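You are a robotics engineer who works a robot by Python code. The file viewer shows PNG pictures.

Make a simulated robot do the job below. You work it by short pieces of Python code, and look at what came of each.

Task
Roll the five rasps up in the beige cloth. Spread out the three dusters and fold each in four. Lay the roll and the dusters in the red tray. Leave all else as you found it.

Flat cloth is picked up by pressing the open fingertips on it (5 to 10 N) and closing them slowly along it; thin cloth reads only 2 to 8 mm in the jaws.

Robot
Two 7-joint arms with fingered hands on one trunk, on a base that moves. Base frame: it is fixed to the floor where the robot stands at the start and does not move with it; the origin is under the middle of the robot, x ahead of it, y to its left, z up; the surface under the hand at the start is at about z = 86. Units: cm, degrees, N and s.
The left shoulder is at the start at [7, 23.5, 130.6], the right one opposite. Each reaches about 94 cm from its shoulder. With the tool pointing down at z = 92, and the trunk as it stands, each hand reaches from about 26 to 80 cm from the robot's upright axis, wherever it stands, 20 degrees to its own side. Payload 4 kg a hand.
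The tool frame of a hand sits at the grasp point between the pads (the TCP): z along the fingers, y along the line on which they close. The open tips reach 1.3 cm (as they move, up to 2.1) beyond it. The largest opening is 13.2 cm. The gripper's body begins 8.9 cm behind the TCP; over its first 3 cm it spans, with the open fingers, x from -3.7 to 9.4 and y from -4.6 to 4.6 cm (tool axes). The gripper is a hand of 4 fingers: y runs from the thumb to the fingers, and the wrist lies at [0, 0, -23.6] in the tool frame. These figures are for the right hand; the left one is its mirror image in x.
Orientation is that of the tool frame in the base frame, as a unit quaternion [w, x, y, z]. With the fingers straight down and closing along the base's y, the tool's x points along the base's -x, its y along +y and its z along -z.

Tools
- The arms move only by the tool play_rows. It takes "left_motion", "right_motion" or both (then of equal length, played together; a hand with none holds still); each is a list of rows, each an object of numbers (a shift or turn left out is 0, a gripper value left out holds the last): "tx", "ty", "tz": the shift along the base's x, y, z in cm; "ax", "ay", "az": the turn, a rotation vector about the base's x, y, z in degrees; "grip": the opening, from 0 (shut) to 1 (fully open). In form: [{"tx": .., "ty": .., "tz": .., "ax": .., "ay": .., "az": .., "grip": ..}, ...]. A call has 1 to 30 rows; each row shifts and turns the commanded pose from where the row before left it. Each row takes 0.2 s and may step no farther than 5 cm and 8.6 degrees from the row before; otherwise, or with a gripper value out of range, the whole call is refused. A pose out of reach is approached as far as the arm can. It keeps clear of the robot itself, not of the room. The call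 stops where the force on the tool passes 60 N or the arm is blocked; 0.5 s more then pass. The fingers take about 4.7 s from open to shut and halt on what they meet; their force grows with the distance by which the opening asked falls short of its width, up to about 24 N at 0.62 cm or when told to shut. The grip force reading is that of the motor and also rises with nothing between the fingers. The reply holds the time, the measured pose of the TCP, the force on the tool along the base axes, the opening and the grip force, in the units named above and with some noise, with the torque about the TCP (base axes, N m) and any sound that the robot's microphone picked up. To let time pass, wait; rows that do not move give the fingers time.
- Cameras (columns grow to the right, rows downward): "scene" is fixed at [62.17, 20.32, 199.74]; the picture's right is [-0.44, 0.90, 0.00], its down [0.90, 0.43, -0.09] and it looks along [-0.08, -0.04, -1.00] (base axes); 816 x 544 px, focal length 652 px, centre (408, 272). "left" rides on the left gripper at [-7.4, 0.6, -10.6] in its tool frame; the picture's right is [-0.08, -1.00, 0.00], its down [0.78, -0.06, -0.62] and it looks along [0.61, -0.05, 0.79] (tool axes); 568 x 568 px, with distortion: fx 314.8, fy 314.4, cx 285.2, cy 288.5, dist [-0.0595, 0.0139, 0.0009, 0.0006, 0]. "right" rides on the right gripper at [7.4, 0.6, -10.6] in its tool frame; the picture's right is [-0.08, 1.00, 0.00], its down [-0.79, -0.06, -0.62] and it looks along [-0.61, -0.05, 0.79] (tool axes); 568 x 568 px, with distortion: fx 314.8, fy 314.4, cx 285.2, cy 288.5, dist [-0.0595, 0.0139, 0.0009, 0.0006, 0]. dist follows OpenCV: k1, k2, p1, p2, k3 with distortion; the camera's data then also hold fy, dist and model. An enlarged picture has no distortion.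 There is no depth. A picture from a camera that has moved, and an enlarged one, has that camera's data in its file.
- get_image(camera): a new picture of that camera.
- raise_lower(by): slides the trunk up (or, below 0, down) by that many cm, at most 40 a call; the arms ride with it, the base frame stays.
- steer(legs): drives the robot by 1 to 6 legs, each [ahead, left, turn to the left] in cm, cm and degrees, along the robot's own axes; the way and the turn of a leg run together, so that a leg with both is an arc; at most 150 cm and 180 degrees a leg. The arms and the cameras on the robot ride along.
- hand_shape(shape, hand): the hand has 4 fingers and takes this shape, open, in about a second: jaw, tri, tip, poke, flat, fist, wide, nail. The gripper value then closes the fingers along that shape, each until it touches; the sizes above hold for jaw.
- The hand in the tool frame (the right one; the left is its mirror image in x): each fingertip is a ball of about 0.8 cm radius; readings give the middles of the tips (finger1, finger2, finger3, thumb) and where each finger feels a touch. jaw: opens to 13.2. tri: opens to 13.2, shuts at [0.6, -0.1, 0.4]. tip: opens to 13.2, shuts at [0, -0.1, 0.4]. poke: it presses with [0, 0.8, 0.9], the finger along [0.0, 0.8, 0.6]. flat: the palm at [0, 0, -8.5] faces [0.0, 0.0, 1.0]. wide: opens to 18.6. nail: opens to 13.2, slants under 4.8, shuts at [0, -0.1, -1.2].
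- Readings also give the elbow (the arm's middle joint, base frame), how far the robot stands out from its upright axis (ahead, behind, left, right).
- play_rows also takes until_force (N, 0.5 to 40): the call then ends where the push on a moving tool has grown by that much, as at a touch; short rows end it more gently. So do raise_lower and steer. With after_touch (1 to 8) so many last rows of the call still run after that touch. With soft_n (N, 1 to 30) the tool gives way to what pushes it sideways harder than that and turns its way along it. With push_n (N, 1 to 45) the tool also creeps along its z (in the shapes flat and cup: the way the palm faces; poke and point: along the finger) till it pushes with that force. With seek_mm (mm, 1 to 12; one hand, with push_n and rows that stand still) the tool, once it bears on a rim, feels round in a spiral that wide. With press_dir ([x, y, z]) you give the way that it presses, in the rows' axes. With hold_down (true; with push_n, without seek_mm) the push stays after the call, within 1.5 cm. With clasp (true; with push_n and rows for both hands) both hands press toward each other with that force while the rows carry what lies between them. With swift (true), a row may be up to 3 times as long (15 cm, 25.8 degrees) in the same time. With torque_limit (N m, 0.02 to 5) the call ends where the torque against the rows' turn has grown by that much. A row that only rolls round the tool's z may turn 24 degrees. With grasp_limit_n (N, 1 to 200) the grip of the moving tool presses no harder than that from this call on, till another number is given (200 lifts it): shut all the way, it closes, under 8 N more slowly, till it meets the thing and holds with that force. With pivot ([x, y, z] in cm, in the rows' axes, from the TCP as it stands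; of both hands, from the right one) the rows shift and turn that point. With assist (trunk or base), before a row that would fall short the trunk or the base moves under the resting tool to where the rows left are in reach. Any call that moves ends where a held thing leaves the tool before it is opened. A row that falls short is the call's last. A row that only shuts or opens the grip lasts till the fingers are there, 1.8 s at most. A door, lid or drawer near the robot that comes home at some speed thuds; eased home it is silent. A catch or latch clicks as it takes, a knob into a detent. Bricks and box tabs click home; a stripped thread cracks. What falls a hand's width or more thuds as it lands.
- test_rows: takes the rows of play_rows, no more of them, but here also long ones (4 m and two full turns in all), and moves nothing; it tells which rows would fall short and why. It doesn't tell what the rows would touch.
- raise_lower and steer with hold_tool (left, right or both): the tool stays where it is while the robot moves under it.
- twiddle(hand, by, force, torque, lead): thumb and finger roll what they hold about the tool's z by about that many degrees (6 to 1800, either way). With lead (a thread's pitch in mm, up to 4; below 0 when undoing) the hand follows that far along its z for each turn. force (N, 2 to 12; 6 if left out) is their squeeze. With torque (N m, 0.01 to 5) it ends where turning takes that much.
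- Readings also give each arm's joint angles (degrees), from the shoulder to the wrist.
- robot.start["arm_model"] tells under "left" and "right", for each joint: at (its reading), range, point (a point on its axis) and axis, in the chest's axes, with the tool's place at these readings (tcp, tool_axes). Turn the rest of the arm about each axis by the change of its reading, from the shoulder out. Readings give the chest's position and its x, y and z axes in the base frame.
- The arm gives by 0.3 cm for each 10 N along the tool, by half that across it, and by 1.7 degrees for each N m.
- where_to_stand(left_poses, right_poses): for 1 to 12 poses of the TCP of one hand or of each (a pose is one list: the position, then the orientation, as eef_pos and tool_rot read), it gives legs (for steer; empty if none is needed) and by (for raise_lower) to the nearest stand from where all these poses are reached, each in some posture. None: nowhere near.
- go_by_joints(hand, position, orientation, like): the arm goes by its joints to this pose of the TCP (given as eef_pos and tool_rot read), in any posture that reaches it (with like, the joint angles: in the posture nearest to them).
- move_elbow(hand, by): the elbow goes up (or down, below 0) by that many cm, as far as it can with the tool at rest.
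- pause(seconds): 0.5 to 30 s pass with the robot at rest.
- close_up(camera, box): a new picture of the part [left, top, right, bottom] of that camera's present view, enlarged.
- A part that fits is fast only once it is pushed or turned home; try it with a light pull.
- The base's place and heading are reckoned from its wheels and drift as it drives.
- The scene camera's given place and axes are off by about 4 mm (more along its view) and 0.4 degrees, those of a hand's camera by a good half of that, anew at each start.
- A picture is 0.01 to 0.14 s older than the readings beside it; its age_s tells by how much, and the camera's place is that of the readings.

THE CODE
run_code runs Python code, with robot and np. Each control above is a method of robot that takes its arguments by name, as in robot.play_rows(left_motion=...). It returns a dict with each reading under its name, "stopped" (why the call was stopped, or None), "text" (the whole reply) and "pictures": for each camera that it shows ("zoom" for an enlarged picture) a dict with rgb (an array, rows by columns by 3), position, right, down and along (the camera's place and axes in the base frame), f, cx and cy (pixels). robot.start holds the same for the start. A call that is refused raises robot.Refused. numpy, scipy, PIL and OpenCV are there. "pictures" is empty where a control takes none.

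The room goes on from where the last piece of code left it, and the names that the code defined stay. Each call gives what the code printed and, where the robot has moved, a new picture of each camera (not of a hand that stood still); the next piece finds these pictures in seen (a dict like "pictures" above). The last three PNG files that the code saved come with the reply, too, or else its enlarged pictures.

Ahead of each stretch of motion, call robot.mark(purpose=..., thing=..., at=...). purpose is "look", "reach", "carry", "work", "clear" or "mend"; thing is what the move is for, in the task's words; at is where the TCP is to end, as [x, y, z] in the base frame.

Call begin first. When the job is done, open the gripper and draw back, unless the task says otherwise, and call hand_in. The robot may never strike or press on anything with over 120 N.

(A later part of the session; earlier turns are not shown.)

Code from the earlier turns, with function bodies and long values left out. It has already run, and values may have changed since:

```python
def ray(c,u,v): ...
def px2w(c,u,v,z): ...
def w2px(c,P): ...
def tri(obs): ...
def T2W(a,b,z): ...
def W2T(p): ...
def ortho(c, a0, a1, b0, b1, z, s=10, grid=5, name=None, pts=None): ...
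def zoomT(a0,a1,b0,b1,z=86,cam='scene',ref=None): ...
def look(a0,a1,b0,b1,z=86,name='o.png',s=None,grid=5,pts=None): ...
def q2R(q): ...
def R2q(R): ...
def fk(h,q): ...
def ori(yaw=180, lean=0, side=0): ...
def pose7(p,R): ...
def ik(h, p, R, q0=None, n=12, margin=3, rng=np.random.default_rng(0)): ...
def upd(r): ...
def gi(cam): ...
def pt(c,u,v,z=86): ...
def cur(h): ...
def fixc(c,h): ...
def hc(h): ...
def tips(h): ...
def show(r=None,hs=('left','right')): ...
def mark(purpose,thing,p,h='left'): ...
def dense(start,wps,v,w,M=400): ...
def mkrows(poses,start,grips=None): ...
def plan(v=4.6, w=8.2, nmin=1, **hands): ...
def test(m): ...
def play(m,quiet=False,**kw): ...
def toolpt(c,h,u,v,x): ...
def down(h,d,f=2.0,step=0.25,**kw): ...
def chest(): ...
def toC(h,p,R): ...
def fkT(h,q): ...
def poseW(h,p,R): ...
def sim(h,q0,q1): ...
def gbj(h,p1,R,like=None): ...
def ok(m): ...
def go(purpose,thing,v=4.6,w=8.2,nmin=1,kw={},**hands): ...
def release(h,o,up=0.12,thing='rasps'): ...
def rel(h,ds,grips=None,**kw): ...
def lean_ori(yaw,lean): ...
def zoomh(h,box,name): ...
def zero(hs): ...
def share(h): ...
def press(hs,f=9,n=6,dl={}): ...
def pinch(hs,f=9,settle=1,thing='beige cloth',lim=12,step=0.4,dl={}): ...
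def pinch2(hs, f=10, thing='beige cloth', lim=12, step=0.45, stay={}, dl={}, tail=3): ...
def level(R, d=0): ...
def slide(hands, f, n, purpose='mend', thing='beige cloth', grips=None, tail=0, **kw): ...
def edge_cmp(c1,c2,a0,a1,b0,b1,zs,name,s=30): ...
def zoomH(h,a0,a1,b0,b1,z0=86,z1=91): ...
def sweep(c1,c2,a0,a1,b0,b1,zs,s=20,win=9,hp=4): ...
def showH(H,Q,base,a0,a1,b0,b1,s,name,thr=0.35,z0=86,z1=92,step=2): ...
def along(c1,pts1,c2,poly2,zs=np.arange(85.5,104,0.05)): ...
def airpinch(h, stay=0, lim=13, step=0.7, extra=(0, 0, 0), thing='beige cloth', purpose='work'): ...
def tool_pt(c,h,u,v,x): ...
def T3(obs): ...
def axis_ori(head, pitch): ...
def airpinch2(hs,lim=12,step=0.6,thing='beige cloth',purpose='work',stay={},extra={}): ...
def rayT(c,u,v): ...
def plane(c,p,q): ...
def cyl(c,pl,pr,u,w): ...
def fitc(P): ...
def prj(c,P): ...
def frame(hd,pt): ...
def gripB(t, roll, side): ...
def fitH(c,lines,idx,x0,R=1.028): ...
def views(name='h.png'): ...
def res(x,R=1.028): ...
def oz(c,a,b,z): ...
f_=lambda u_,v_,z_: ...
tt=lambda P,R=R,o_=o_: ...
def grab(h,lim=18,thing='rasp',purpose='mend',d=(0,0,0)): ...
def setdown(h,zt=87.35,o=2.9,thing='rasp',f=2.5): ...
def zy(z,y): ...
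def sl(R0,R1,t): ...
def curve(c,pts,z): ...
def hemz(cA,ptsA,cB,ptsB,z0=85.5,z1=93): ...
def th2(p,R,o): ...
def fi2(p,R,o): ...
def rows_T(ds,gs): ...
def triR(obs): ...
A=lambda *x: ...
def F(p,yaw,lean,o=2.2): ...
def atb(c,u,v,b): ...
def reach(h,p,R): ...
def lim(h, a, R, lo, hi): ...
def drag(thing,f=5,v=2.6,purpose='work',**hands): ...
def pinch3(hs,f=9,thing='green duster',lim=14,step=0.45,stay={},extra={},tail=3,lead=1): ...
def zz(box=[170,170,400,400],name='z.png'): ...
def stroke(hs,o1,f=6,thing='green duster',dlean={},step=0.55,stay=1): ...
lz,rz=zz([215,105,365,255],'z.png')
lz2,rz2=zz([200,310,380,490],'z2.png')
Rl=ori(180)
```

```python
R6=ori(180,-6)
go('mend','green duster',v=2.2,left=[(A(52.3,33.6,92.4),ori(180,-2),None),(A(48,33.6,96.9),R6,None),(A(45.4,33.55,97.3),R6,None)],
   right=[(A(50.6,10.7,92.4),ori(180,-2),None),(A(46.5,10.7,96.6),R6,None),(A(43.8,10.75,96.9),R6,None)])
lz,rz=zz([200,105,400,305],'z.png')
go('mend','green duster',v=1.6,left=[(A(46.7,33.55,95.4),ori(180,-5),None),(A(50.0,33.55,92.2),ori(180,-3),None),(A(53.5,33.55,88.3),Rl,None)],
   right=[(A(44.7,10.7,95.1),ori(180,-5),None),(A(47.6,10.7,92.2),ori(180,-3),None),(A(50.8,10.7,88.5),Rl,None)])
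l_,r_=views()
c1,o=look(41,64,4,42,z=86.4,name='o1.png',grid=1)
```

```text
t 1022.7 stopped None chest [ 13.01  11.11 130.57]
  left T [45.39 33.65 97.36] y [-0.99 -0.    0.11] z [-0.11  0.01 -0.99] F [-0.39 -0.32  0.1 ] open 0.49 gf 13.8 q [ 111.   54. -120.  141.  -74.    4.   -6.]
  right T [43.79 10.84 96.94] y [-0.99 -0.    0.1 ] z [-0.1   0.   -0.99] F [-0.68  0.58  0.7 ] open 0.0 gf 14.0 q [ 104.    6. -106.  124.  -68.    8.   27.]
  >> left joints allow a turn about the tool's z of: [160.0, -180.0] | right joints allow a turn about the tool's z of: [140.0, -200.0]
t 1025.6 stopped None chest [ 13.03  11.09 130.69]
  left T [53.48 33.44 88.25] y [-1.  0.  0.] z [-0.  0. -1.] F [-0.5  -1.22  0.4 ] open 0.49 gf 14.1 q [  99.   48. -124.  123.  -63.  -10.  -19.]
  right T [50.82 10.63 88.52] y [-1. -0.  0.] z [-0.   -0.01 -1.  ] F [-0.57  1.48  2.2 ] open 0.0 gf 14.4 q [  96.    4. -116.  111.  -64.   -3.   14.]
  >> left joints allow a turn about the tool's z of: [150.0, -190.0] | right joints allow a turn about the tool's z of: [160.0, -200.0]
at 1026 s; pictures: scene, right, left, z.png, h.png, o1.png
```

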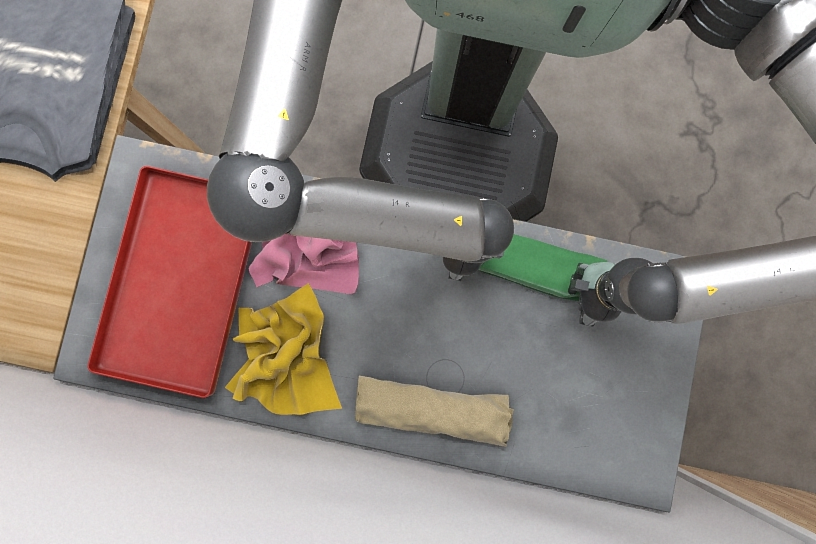

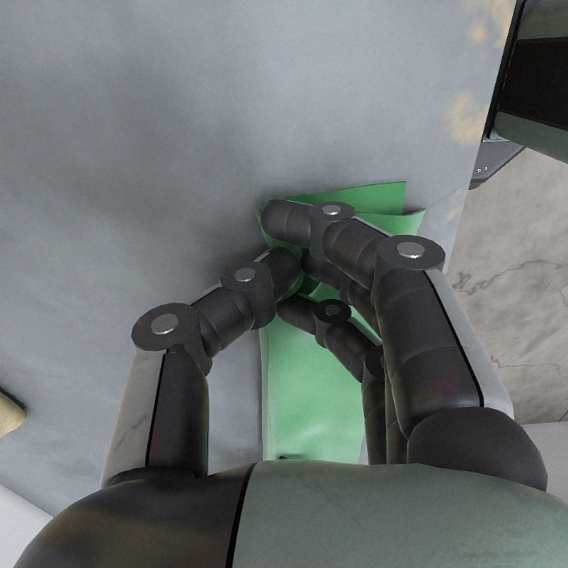

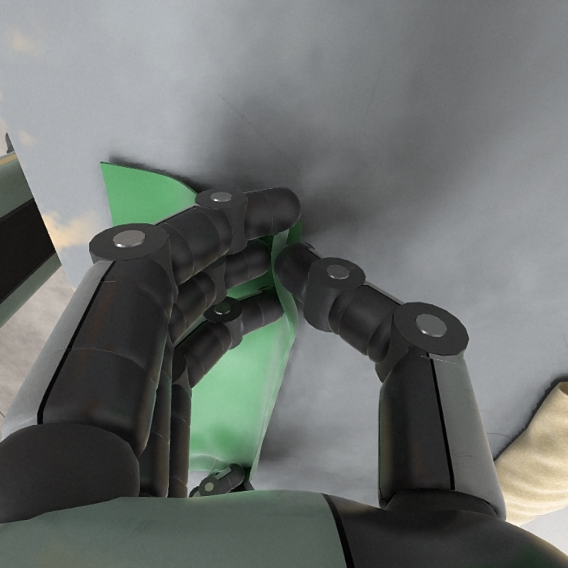

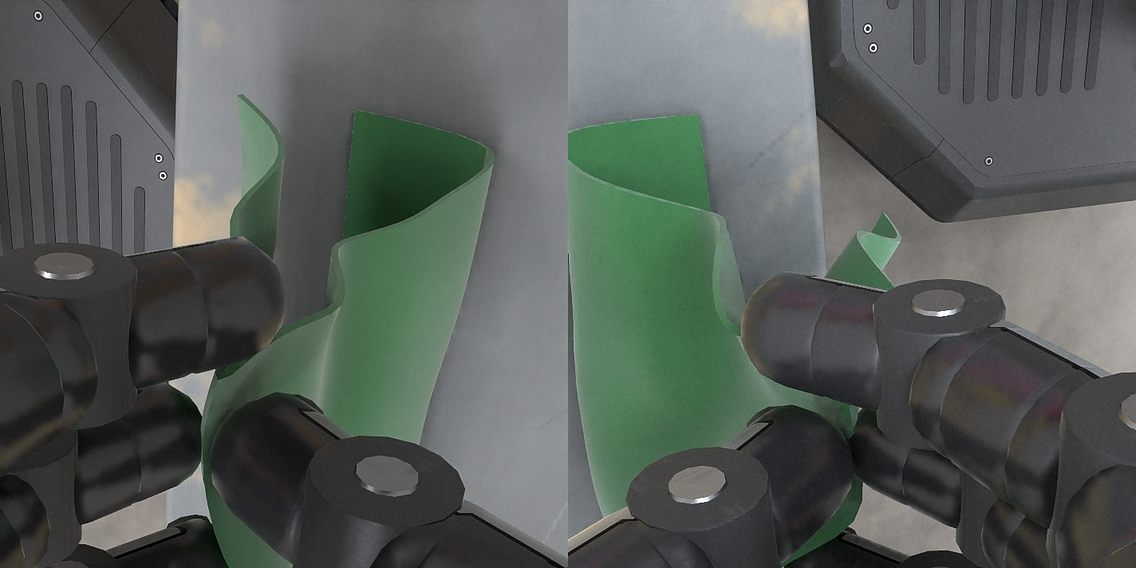

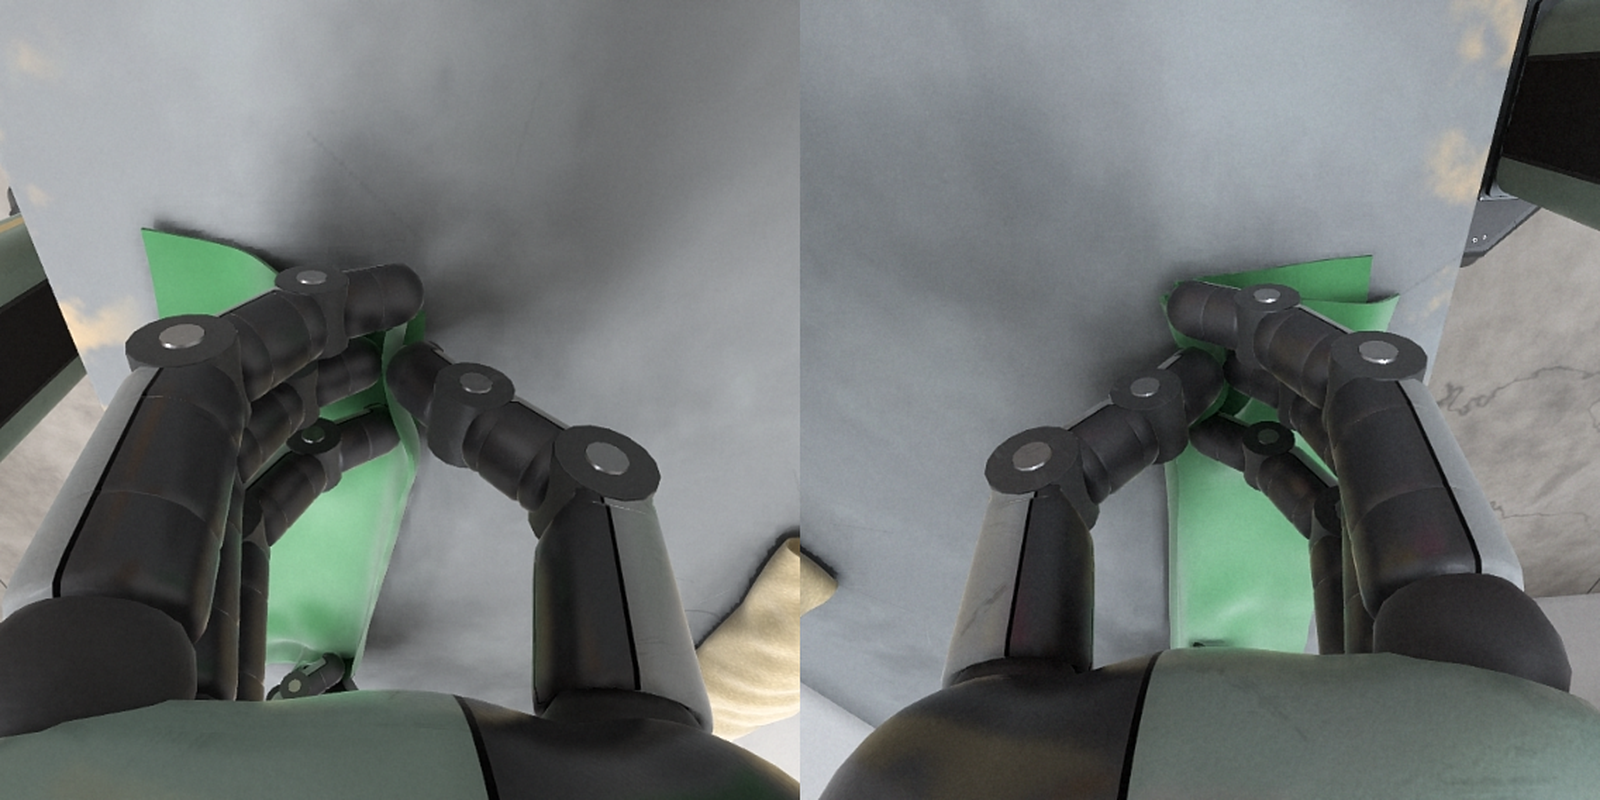

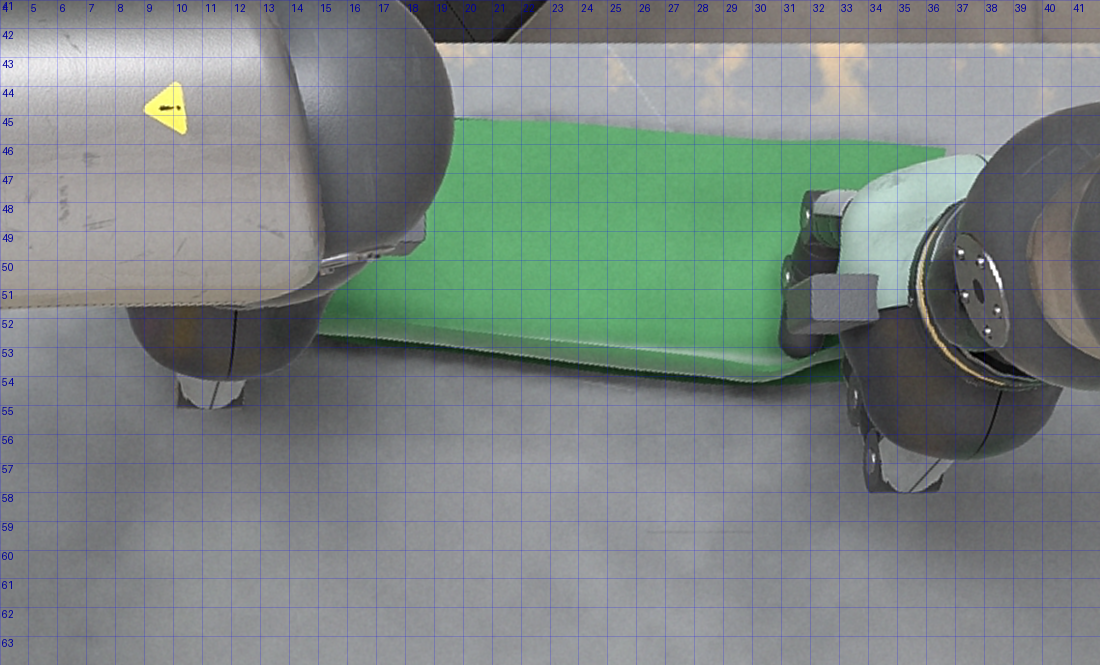

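```python
go('mend','green duster',v=2.4,left=[(A(56.5,33.55,91.0),Rl,None),(A(60,33.55,90.5),Rl,None),(A(61.8,33.55,88.6),Rl,None)],
   right=[(A(54.2,10.7,91.1),Rl,None),(A(58,10.7,90.6),Rl,None),(A(60.2,10.7,88.8),Rl,None)])
mark('mend','green duster',A(62,33.55,88.6),'left')
r=upd(robot.play_rows(left_motion=[{'grip':3.2/13.2}],right_motion=[{'grip':3.2/13.2}]));show(r,['left','right'])
c1,o=look(41,66,4,42,z=86.3,name='o1.png',grid=1)
l_,r_=views()
```

```text
t 1027.6 stopped None chest [ 13.12  11.07 130.69]
  left T [61.78 33.59 88.62] y [-1.  0.  0.] z [-0.  0. -1.] F [-0.23 -1.38 -0.3 ] open 0.49 gf 13.5 q [  99.   42. -123.  107.  -62.   -1.  -27.]
  right T [60.18 10.72 88.8 ] y [-1. -0. -0.] z [ 0.  0. -1.] F [-0.28  2.23  0.7 ] open 0.0 gf 14.1 q [  98.    4. -119.   95.  -61.    5.    0.]
  >> left joints allow a turn about the tool's z of: [150.0, -200.0] | right joints allow a turn about the tool's z of: [180.0, -190.0]
t 1028.6 stopped None chest [ 13.13  11.06 130.69]
  left T [61.8  33.58 88.61] y [-1.  0.  0.] z [-0.  0. -1.] F [-0.51  0.02  0.  ] open 3.13 gf 0.0 q [  99.   42. -123.  107.  -62.   -2.  -27.]
  right T [60.18 10.7  88.7 ] y [-1. -0. -0.] z [ 0.  0. -1.] F [-0.2   0.46  1.2 ] open 3.13 gf 0.0 q [  98.    4. -119.   95.  -61.    5.    0.]
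  >> left_mean force: [-0.41, -0.66, -0.06] | right_mean force: [-0.47, 0.94, 1.02] | left joints allow a turn about the tool's z of: [150.0, -200.0] | right joints allow a turn about the tool's z of: [180.0, -190.0]
at 1029 s; pictures: scene, right, left, o1.png, h.png
```

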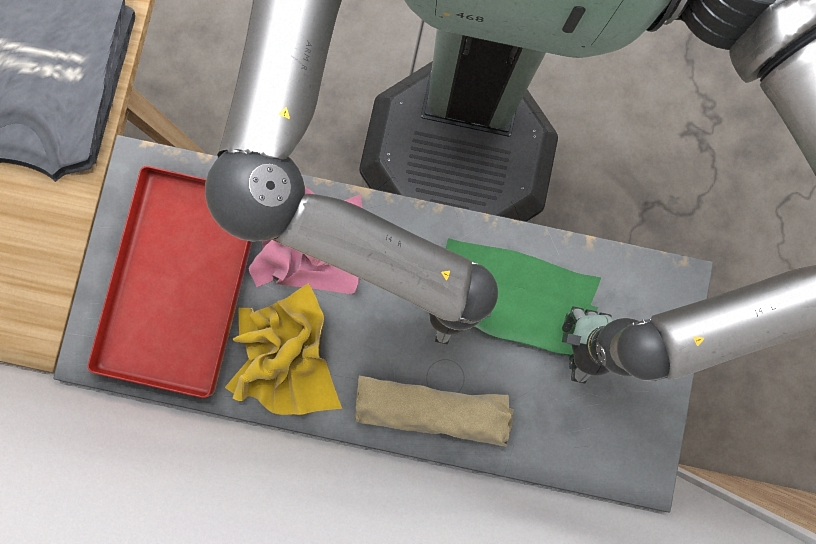

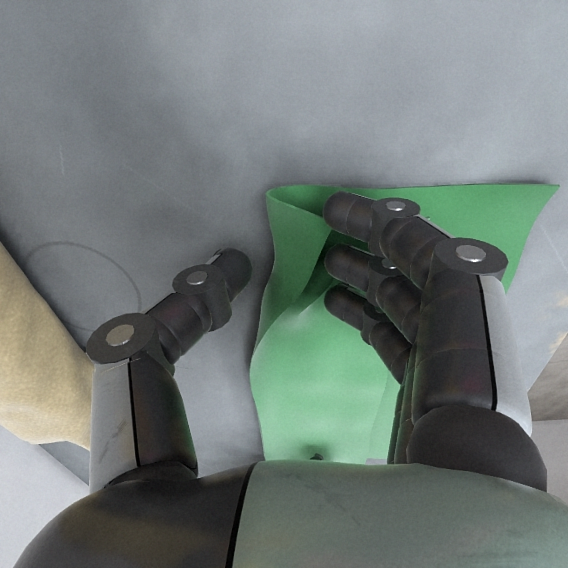

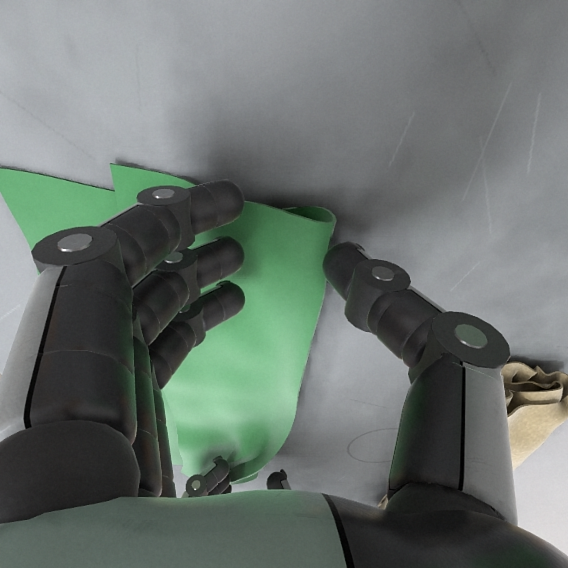

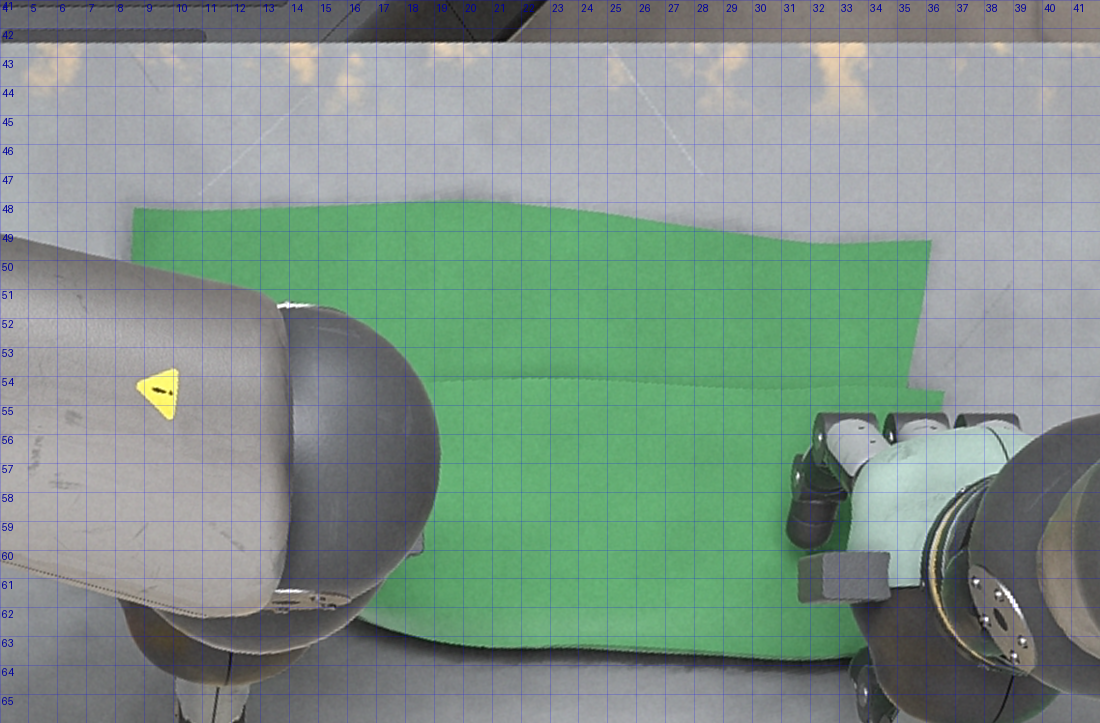

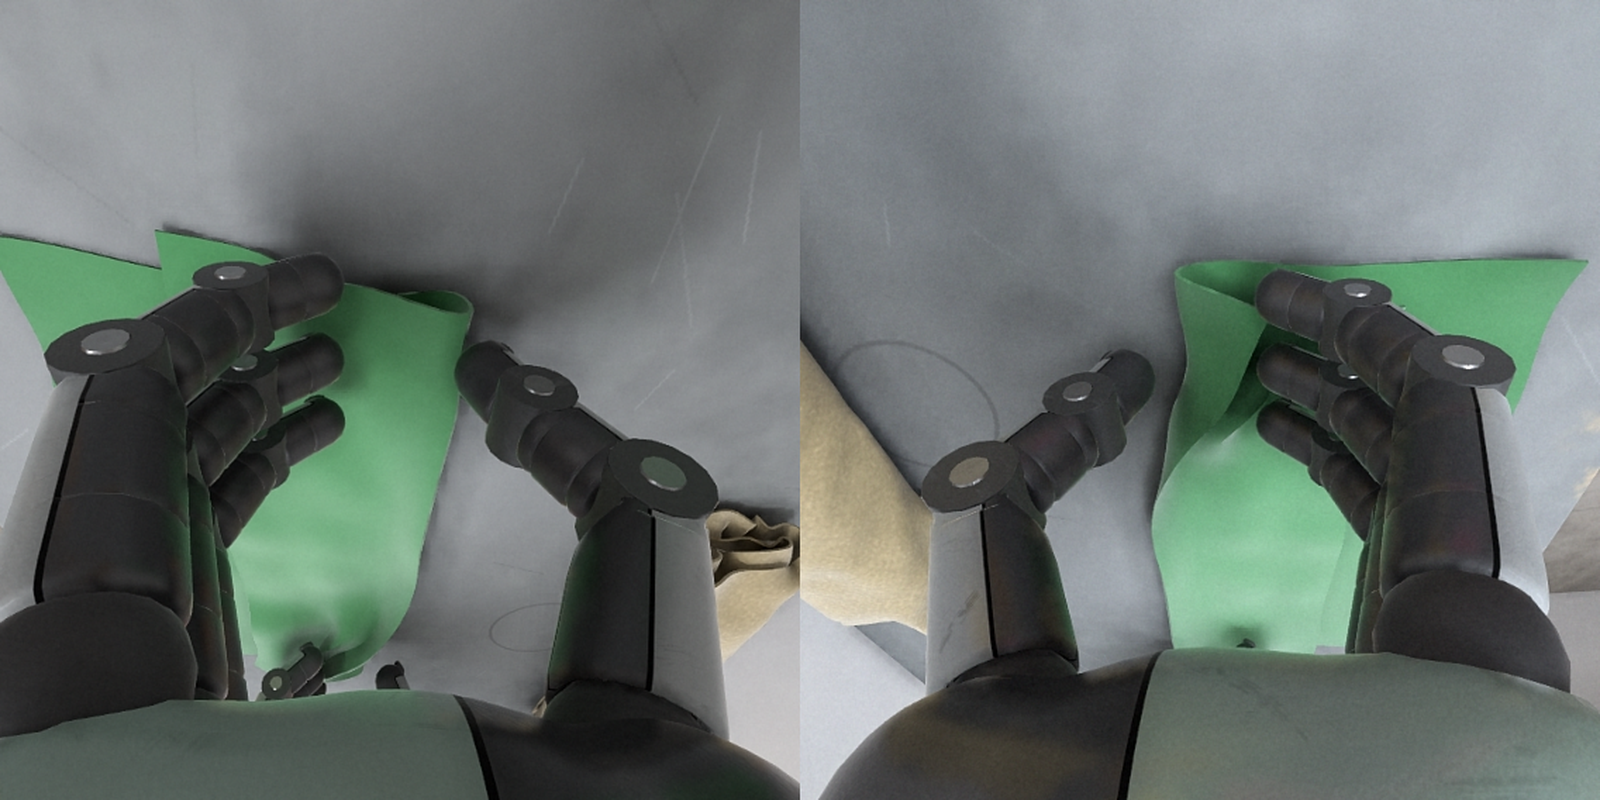

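```python
pl,_=cur('left');pr,_=cur('right')
RL=ori(148,-0.7);RR=ori(192,-0.3)
qL=th2((53.7,32.7,89.0),RL,2.95);qR=th2((53.5,11.2,89.1),RR,3.2)
go('mend','green duster',v=3,left=[(pl+[-0.3,0,1.8],ori(177),None),(qL+[2,0,1.2],ori(156),2.95),(qL,RL,2.95)],right=[(pr+[-0.3,0,1.8],ori(181),None),(qR+[2,0,1.2],ori(189),3.2),(qR,RR,3.2)])
l_,r_=views()
_=ortho(l_,45,60,26,41,86.15,s=45,grid=1,name='o2.png',pts=list(tips('left')))
_=ortho(r_,45,60,4,19,86.15,s=45,grid=1,name='o3.png',pts=list(tips('right')))
```

```text
t 1030.6 stopped None chest [ 13.05  11.07 130.52]
  left T [51.57 33.96 89.44] y [-0.85  0.53  0.  ] z [-0.01 -0.01 -1.  ] F [-0.29  0.07  0.4 ] open 2.96 gf 0.2 q [ 100.   50. -124.  128.  -65.  -10.  -49.]
  right T [51.02 10.68 89.6 ] y [-0.98 -0.21  0.  ] z [-0. -0. -1.] F [-0.37  0.19  0.3 ] open 3.15 gf 0.1 q [  99.    4. -117.  112.  -63.   -1.    3.]
  >> left joints allow a turn about the tool's z of: [120.0, -220.0] | right joints allow a turn about the tool's z of: [170.0, -190.0]
at 1031 s; pictures: scene, right, left, h.png, o2.png, o3.png
```

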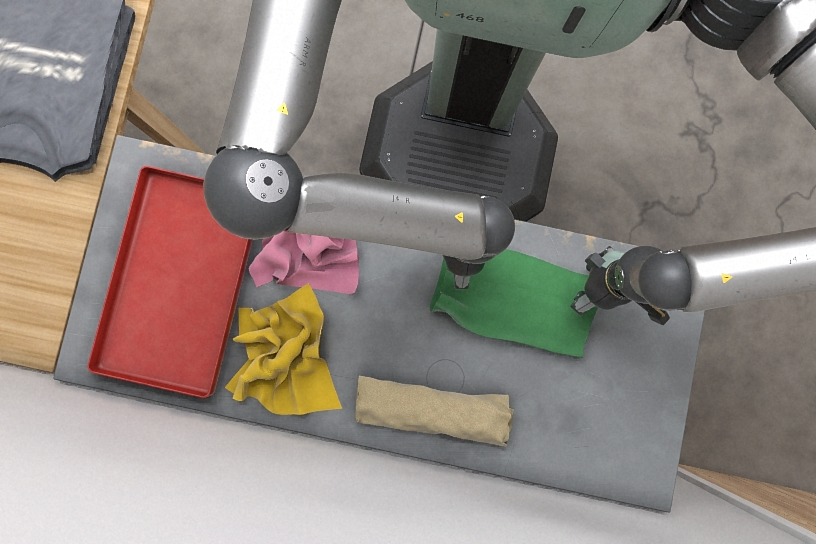

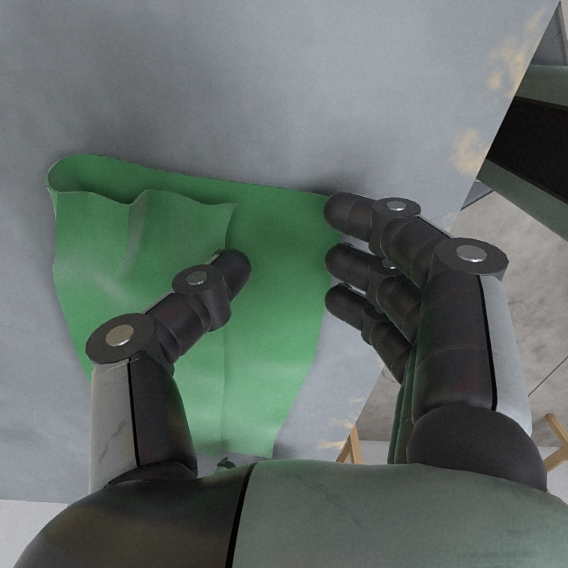

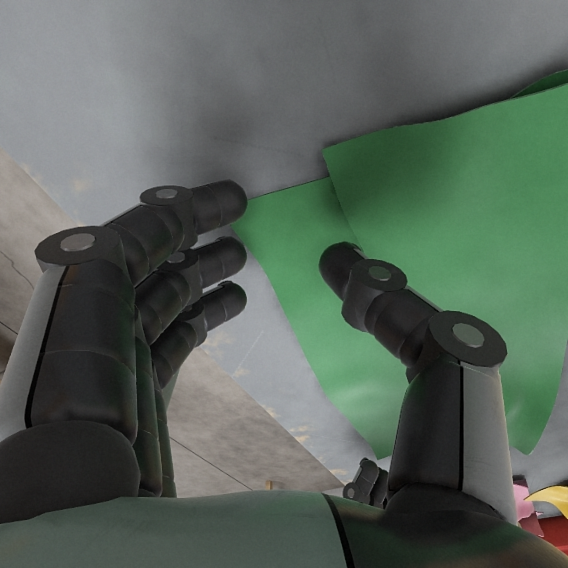

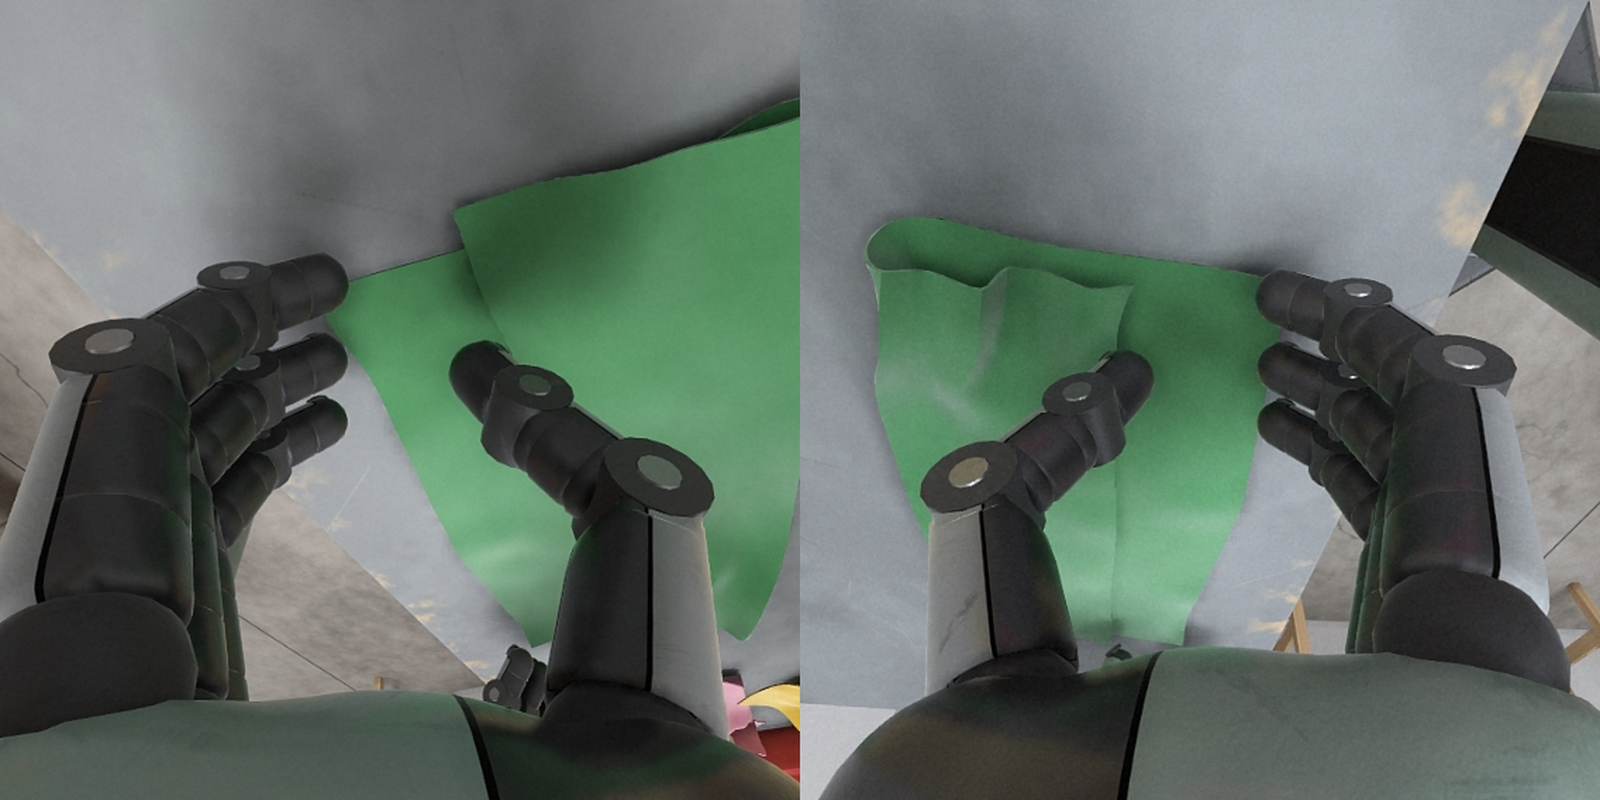

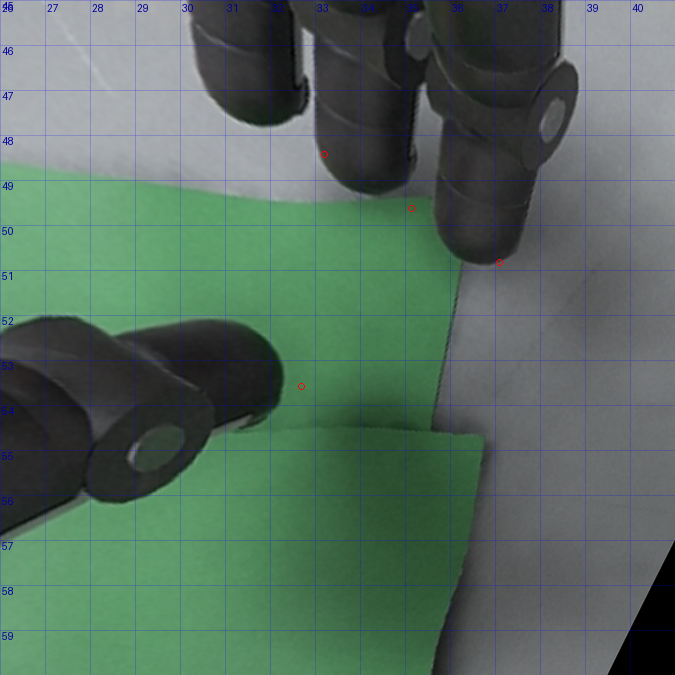

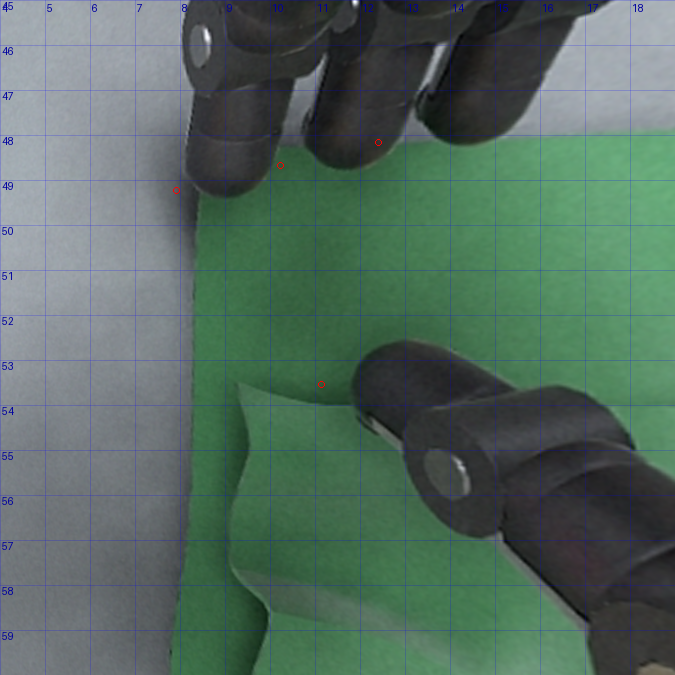

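```python
pl,_=cur('left');pr,_=cur('right')
go('mend','green duster',v=2,left=[(A(pl[0]+0.3,pl[1]+0.1,87.65),ori(148,-0.7),2.95)],right=[(A(pr[0]-0.08,pr[1]-0.05,87.8),ori(190,-0.3),2.85)],nmin=3)
zero(['left','right']);mark('mend','green duster',cur('right')[0],'right')
press(['left','right'],f=9,n=5)
lz,rz=zz(name='z0.png')
pinch3(['left','right'],f=9,lim=14,stay={'left':1,'right':1},step=0.4)
lz,rz=zz()
```

```text
t 1031.6 stopped None chest [ 13.05  11.07 130.6 ]
  left T [51.99 34.13 87.62] y [-0.85  0.53  0.01] z [-0.01  0.   -1.  ] F [-0.37  0.19  0.1 ] open 2.96 gf 0.1 q [  98.   49. -124.  125.  -64.  -11.  -51.]
  right T [50.87 10.65 87.8 ] y [-0.99 -0.17  0.01] z [-0.01  0.   -1.  ] F [-0.32 -0.03  0.7 ] open 2.86 gf 0.0 q [  97.    4. -118.  110.  -61.   -3.    4.]
  >> left joints allow a turn about the tool's z of: [120.0, -220.0] | right joints allow a turn about the tool's z of: [170.0, -190.0]
left thumb share,F,x (0.67, 9.2, -0.4) z 87.39 tips z [0.53 0.51 0.49 0.28] [-0.01, -0.15, 0.02] None
right thumb share,F,x (0.2, 7.8, -0.7) z 87.45 tips z [0.52 0.43 0.52 0.28] [0.0, 0.08, 0.0] None
t 1034.4 stopped stopped in row 5 (left hand): the held thing left the tool; the commanded pose is now the measured one chest [ 13.03  11.07 130.6 ]
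  left T [52.34 33.88 87.21] y [-0.85  0.53  0.01] z [-0.01  0.   -1.  ] F [-0.19 -0.37  2.3 ] open 1.1 gf 14.6 q [  97.   49. -124.  124.  -63.  -11.  -51.]
  right T [51.44 10.73 87.31] y [-0.98 -0.17  0.01] z [-0.01  0.01 -1.  ] F [-1.07  0.26  1.2 ] open 1.17 gf 13.8 q [  96.    4. -119.  109.  -61.   -3.    3.]
  >> left joints allow a turn about the tool's z of: [120.0, -220.0] | right joints allow a turn about the tool's z of: [170.0, -190.0] | stopped in row 5 (left hand): the held thing left the tool; the commanded pose is now the measured one
left [[-2.28, 0.87, 0.29], [0.04, 1.1, 0.38], [2.27, 1.01, 0.24], [0.03, -0.59, -0.06]]
right [[2.25, 1.03, 0.28], [-0.02, 0.92, 0.27], [-2.24, 0.99, 0.3], [-0.01, -0.47, -0.21]]
at 1035 s; pictures: scene, right, left, z0.png, z.png
```

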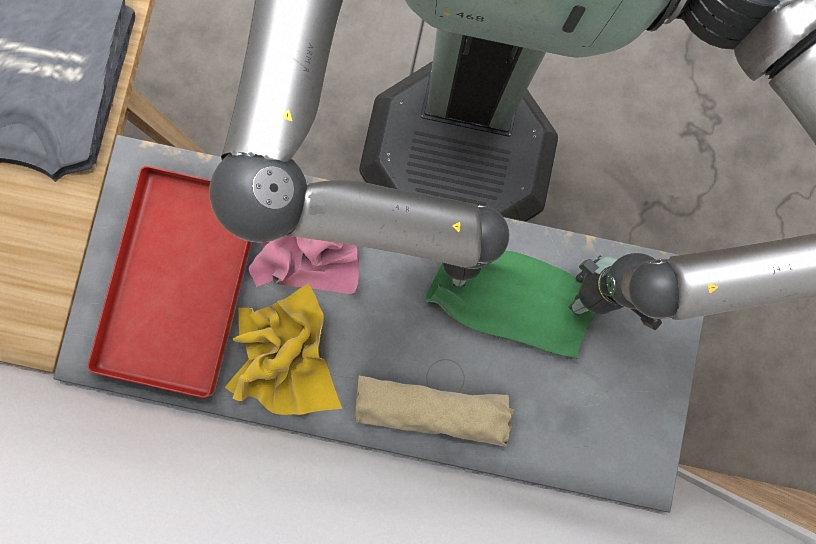

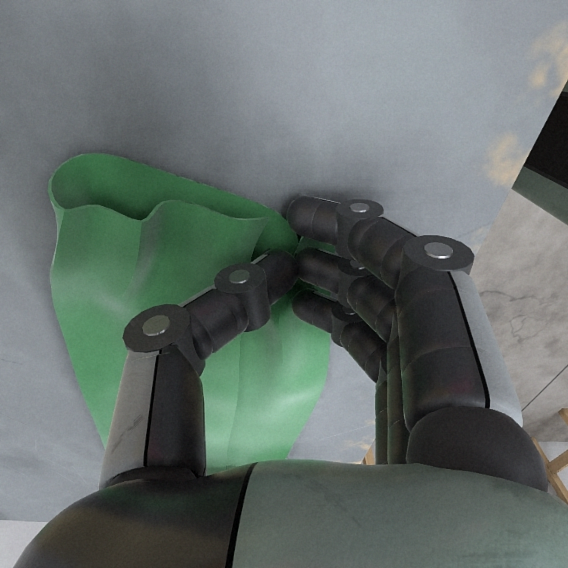

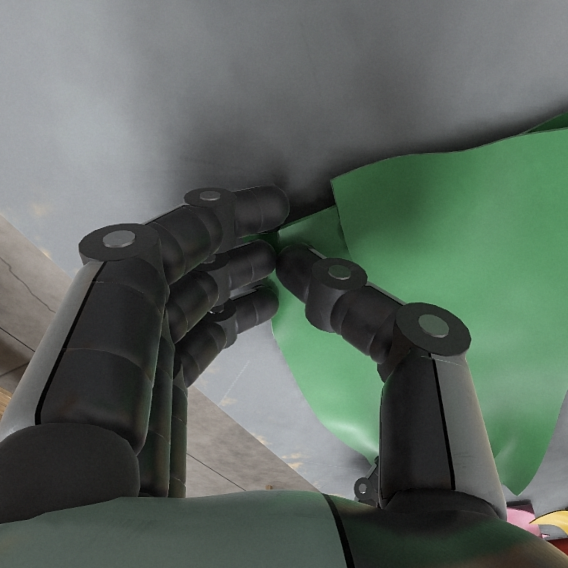

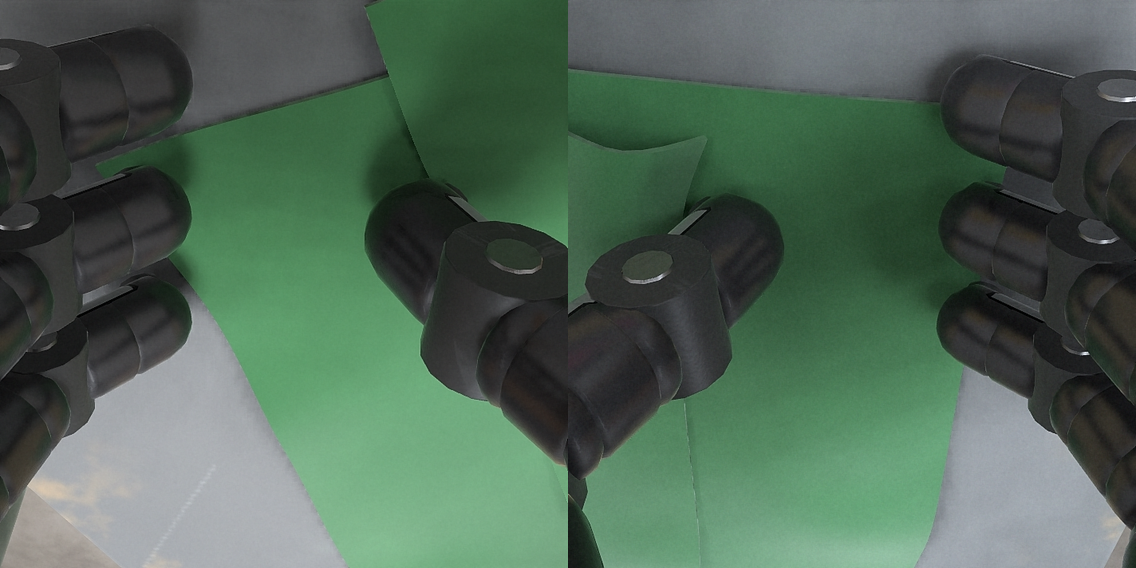

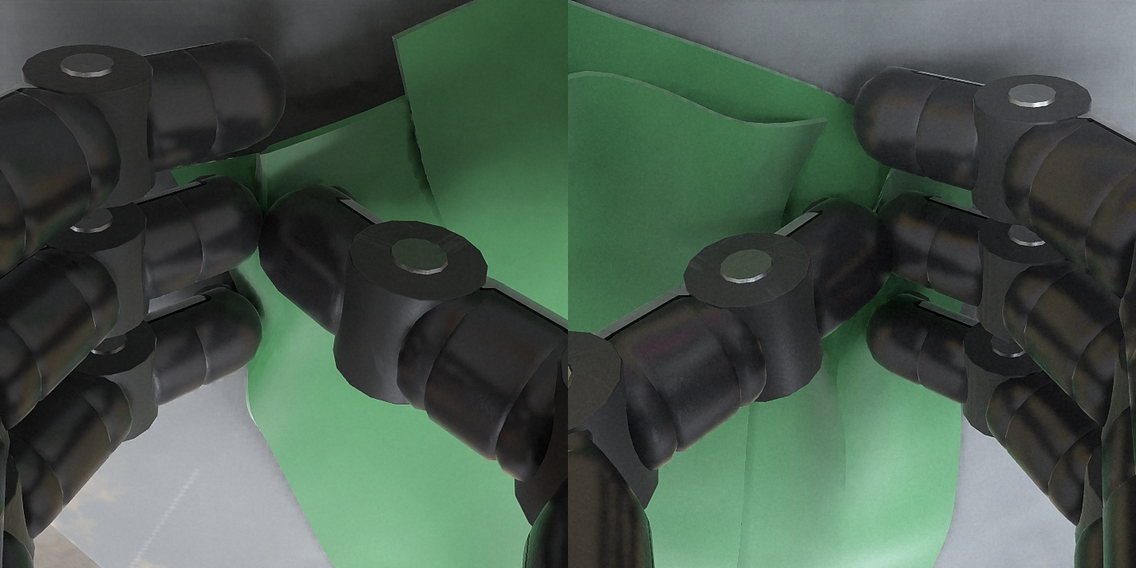

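```python
pl,_=cur('left');pr,_=cur('right')
RL=ori(180,-0.8);RR=ori(180,-0.8)
qL=fi2((50.0,33.4,89.0),RL,3.5);qR=fi2((48.9,10.8,89.1),RR,3.6)
mark('mend','green duster',qL,'left')
r=upd(robot.play_rows(left_motion=[{'tz':0.25,'grip':1.5/13.2}],right_motion=[{'tz':0.25,'grip':1.5/13.2}]))
go('mend','green duster',v=2,left=[(pl+[0,0,1.5],ori(156),3.5),(qL,RL,3.5)],right=[(pr+[0,0,1.5],ori(188),3.6),(qR,RR,3.6)])
l_,r_=views()
_=ortho(l_,45,60,26,41,86.15,s=45,grid=1,name='o2.png',pts=list(tips('left')))
_=ortho(r_,45,60,4,19,86.15,s=45,grid=1,name='o3.png',pts=list(tips('right')))
```

```text
t 1037.7 stopped None chest [ 13.05  11.06 130.61]
  left T [52.59 33.39 89.45] y [-1.   -0.01  0.01] z [-0.01  0.   -1.  ] F [-0.67 -0.66  0.1 ] open 3.52 gf 0.0 q [  97.   50. -120.  125.  -68.   -9.  -17.]
  right T [51.53 10.84 89.5 ] y [-1.    0.    0.01] z [-0.01  0.   -1.  ] F [-0.44 -0.1   0.1 ] open 3.66 gf 0.2 q [  97.    5. -116.  110.  -64.   -1.   14.]
  >> left joints allow a turn about the tool's z of: [160.0, -190.0] | right joints allow a turn about the tool's z of: [160.0, -200.0]
at 1038 s; pictures: scene, right, left, h.png, o2.png, o3.png
```

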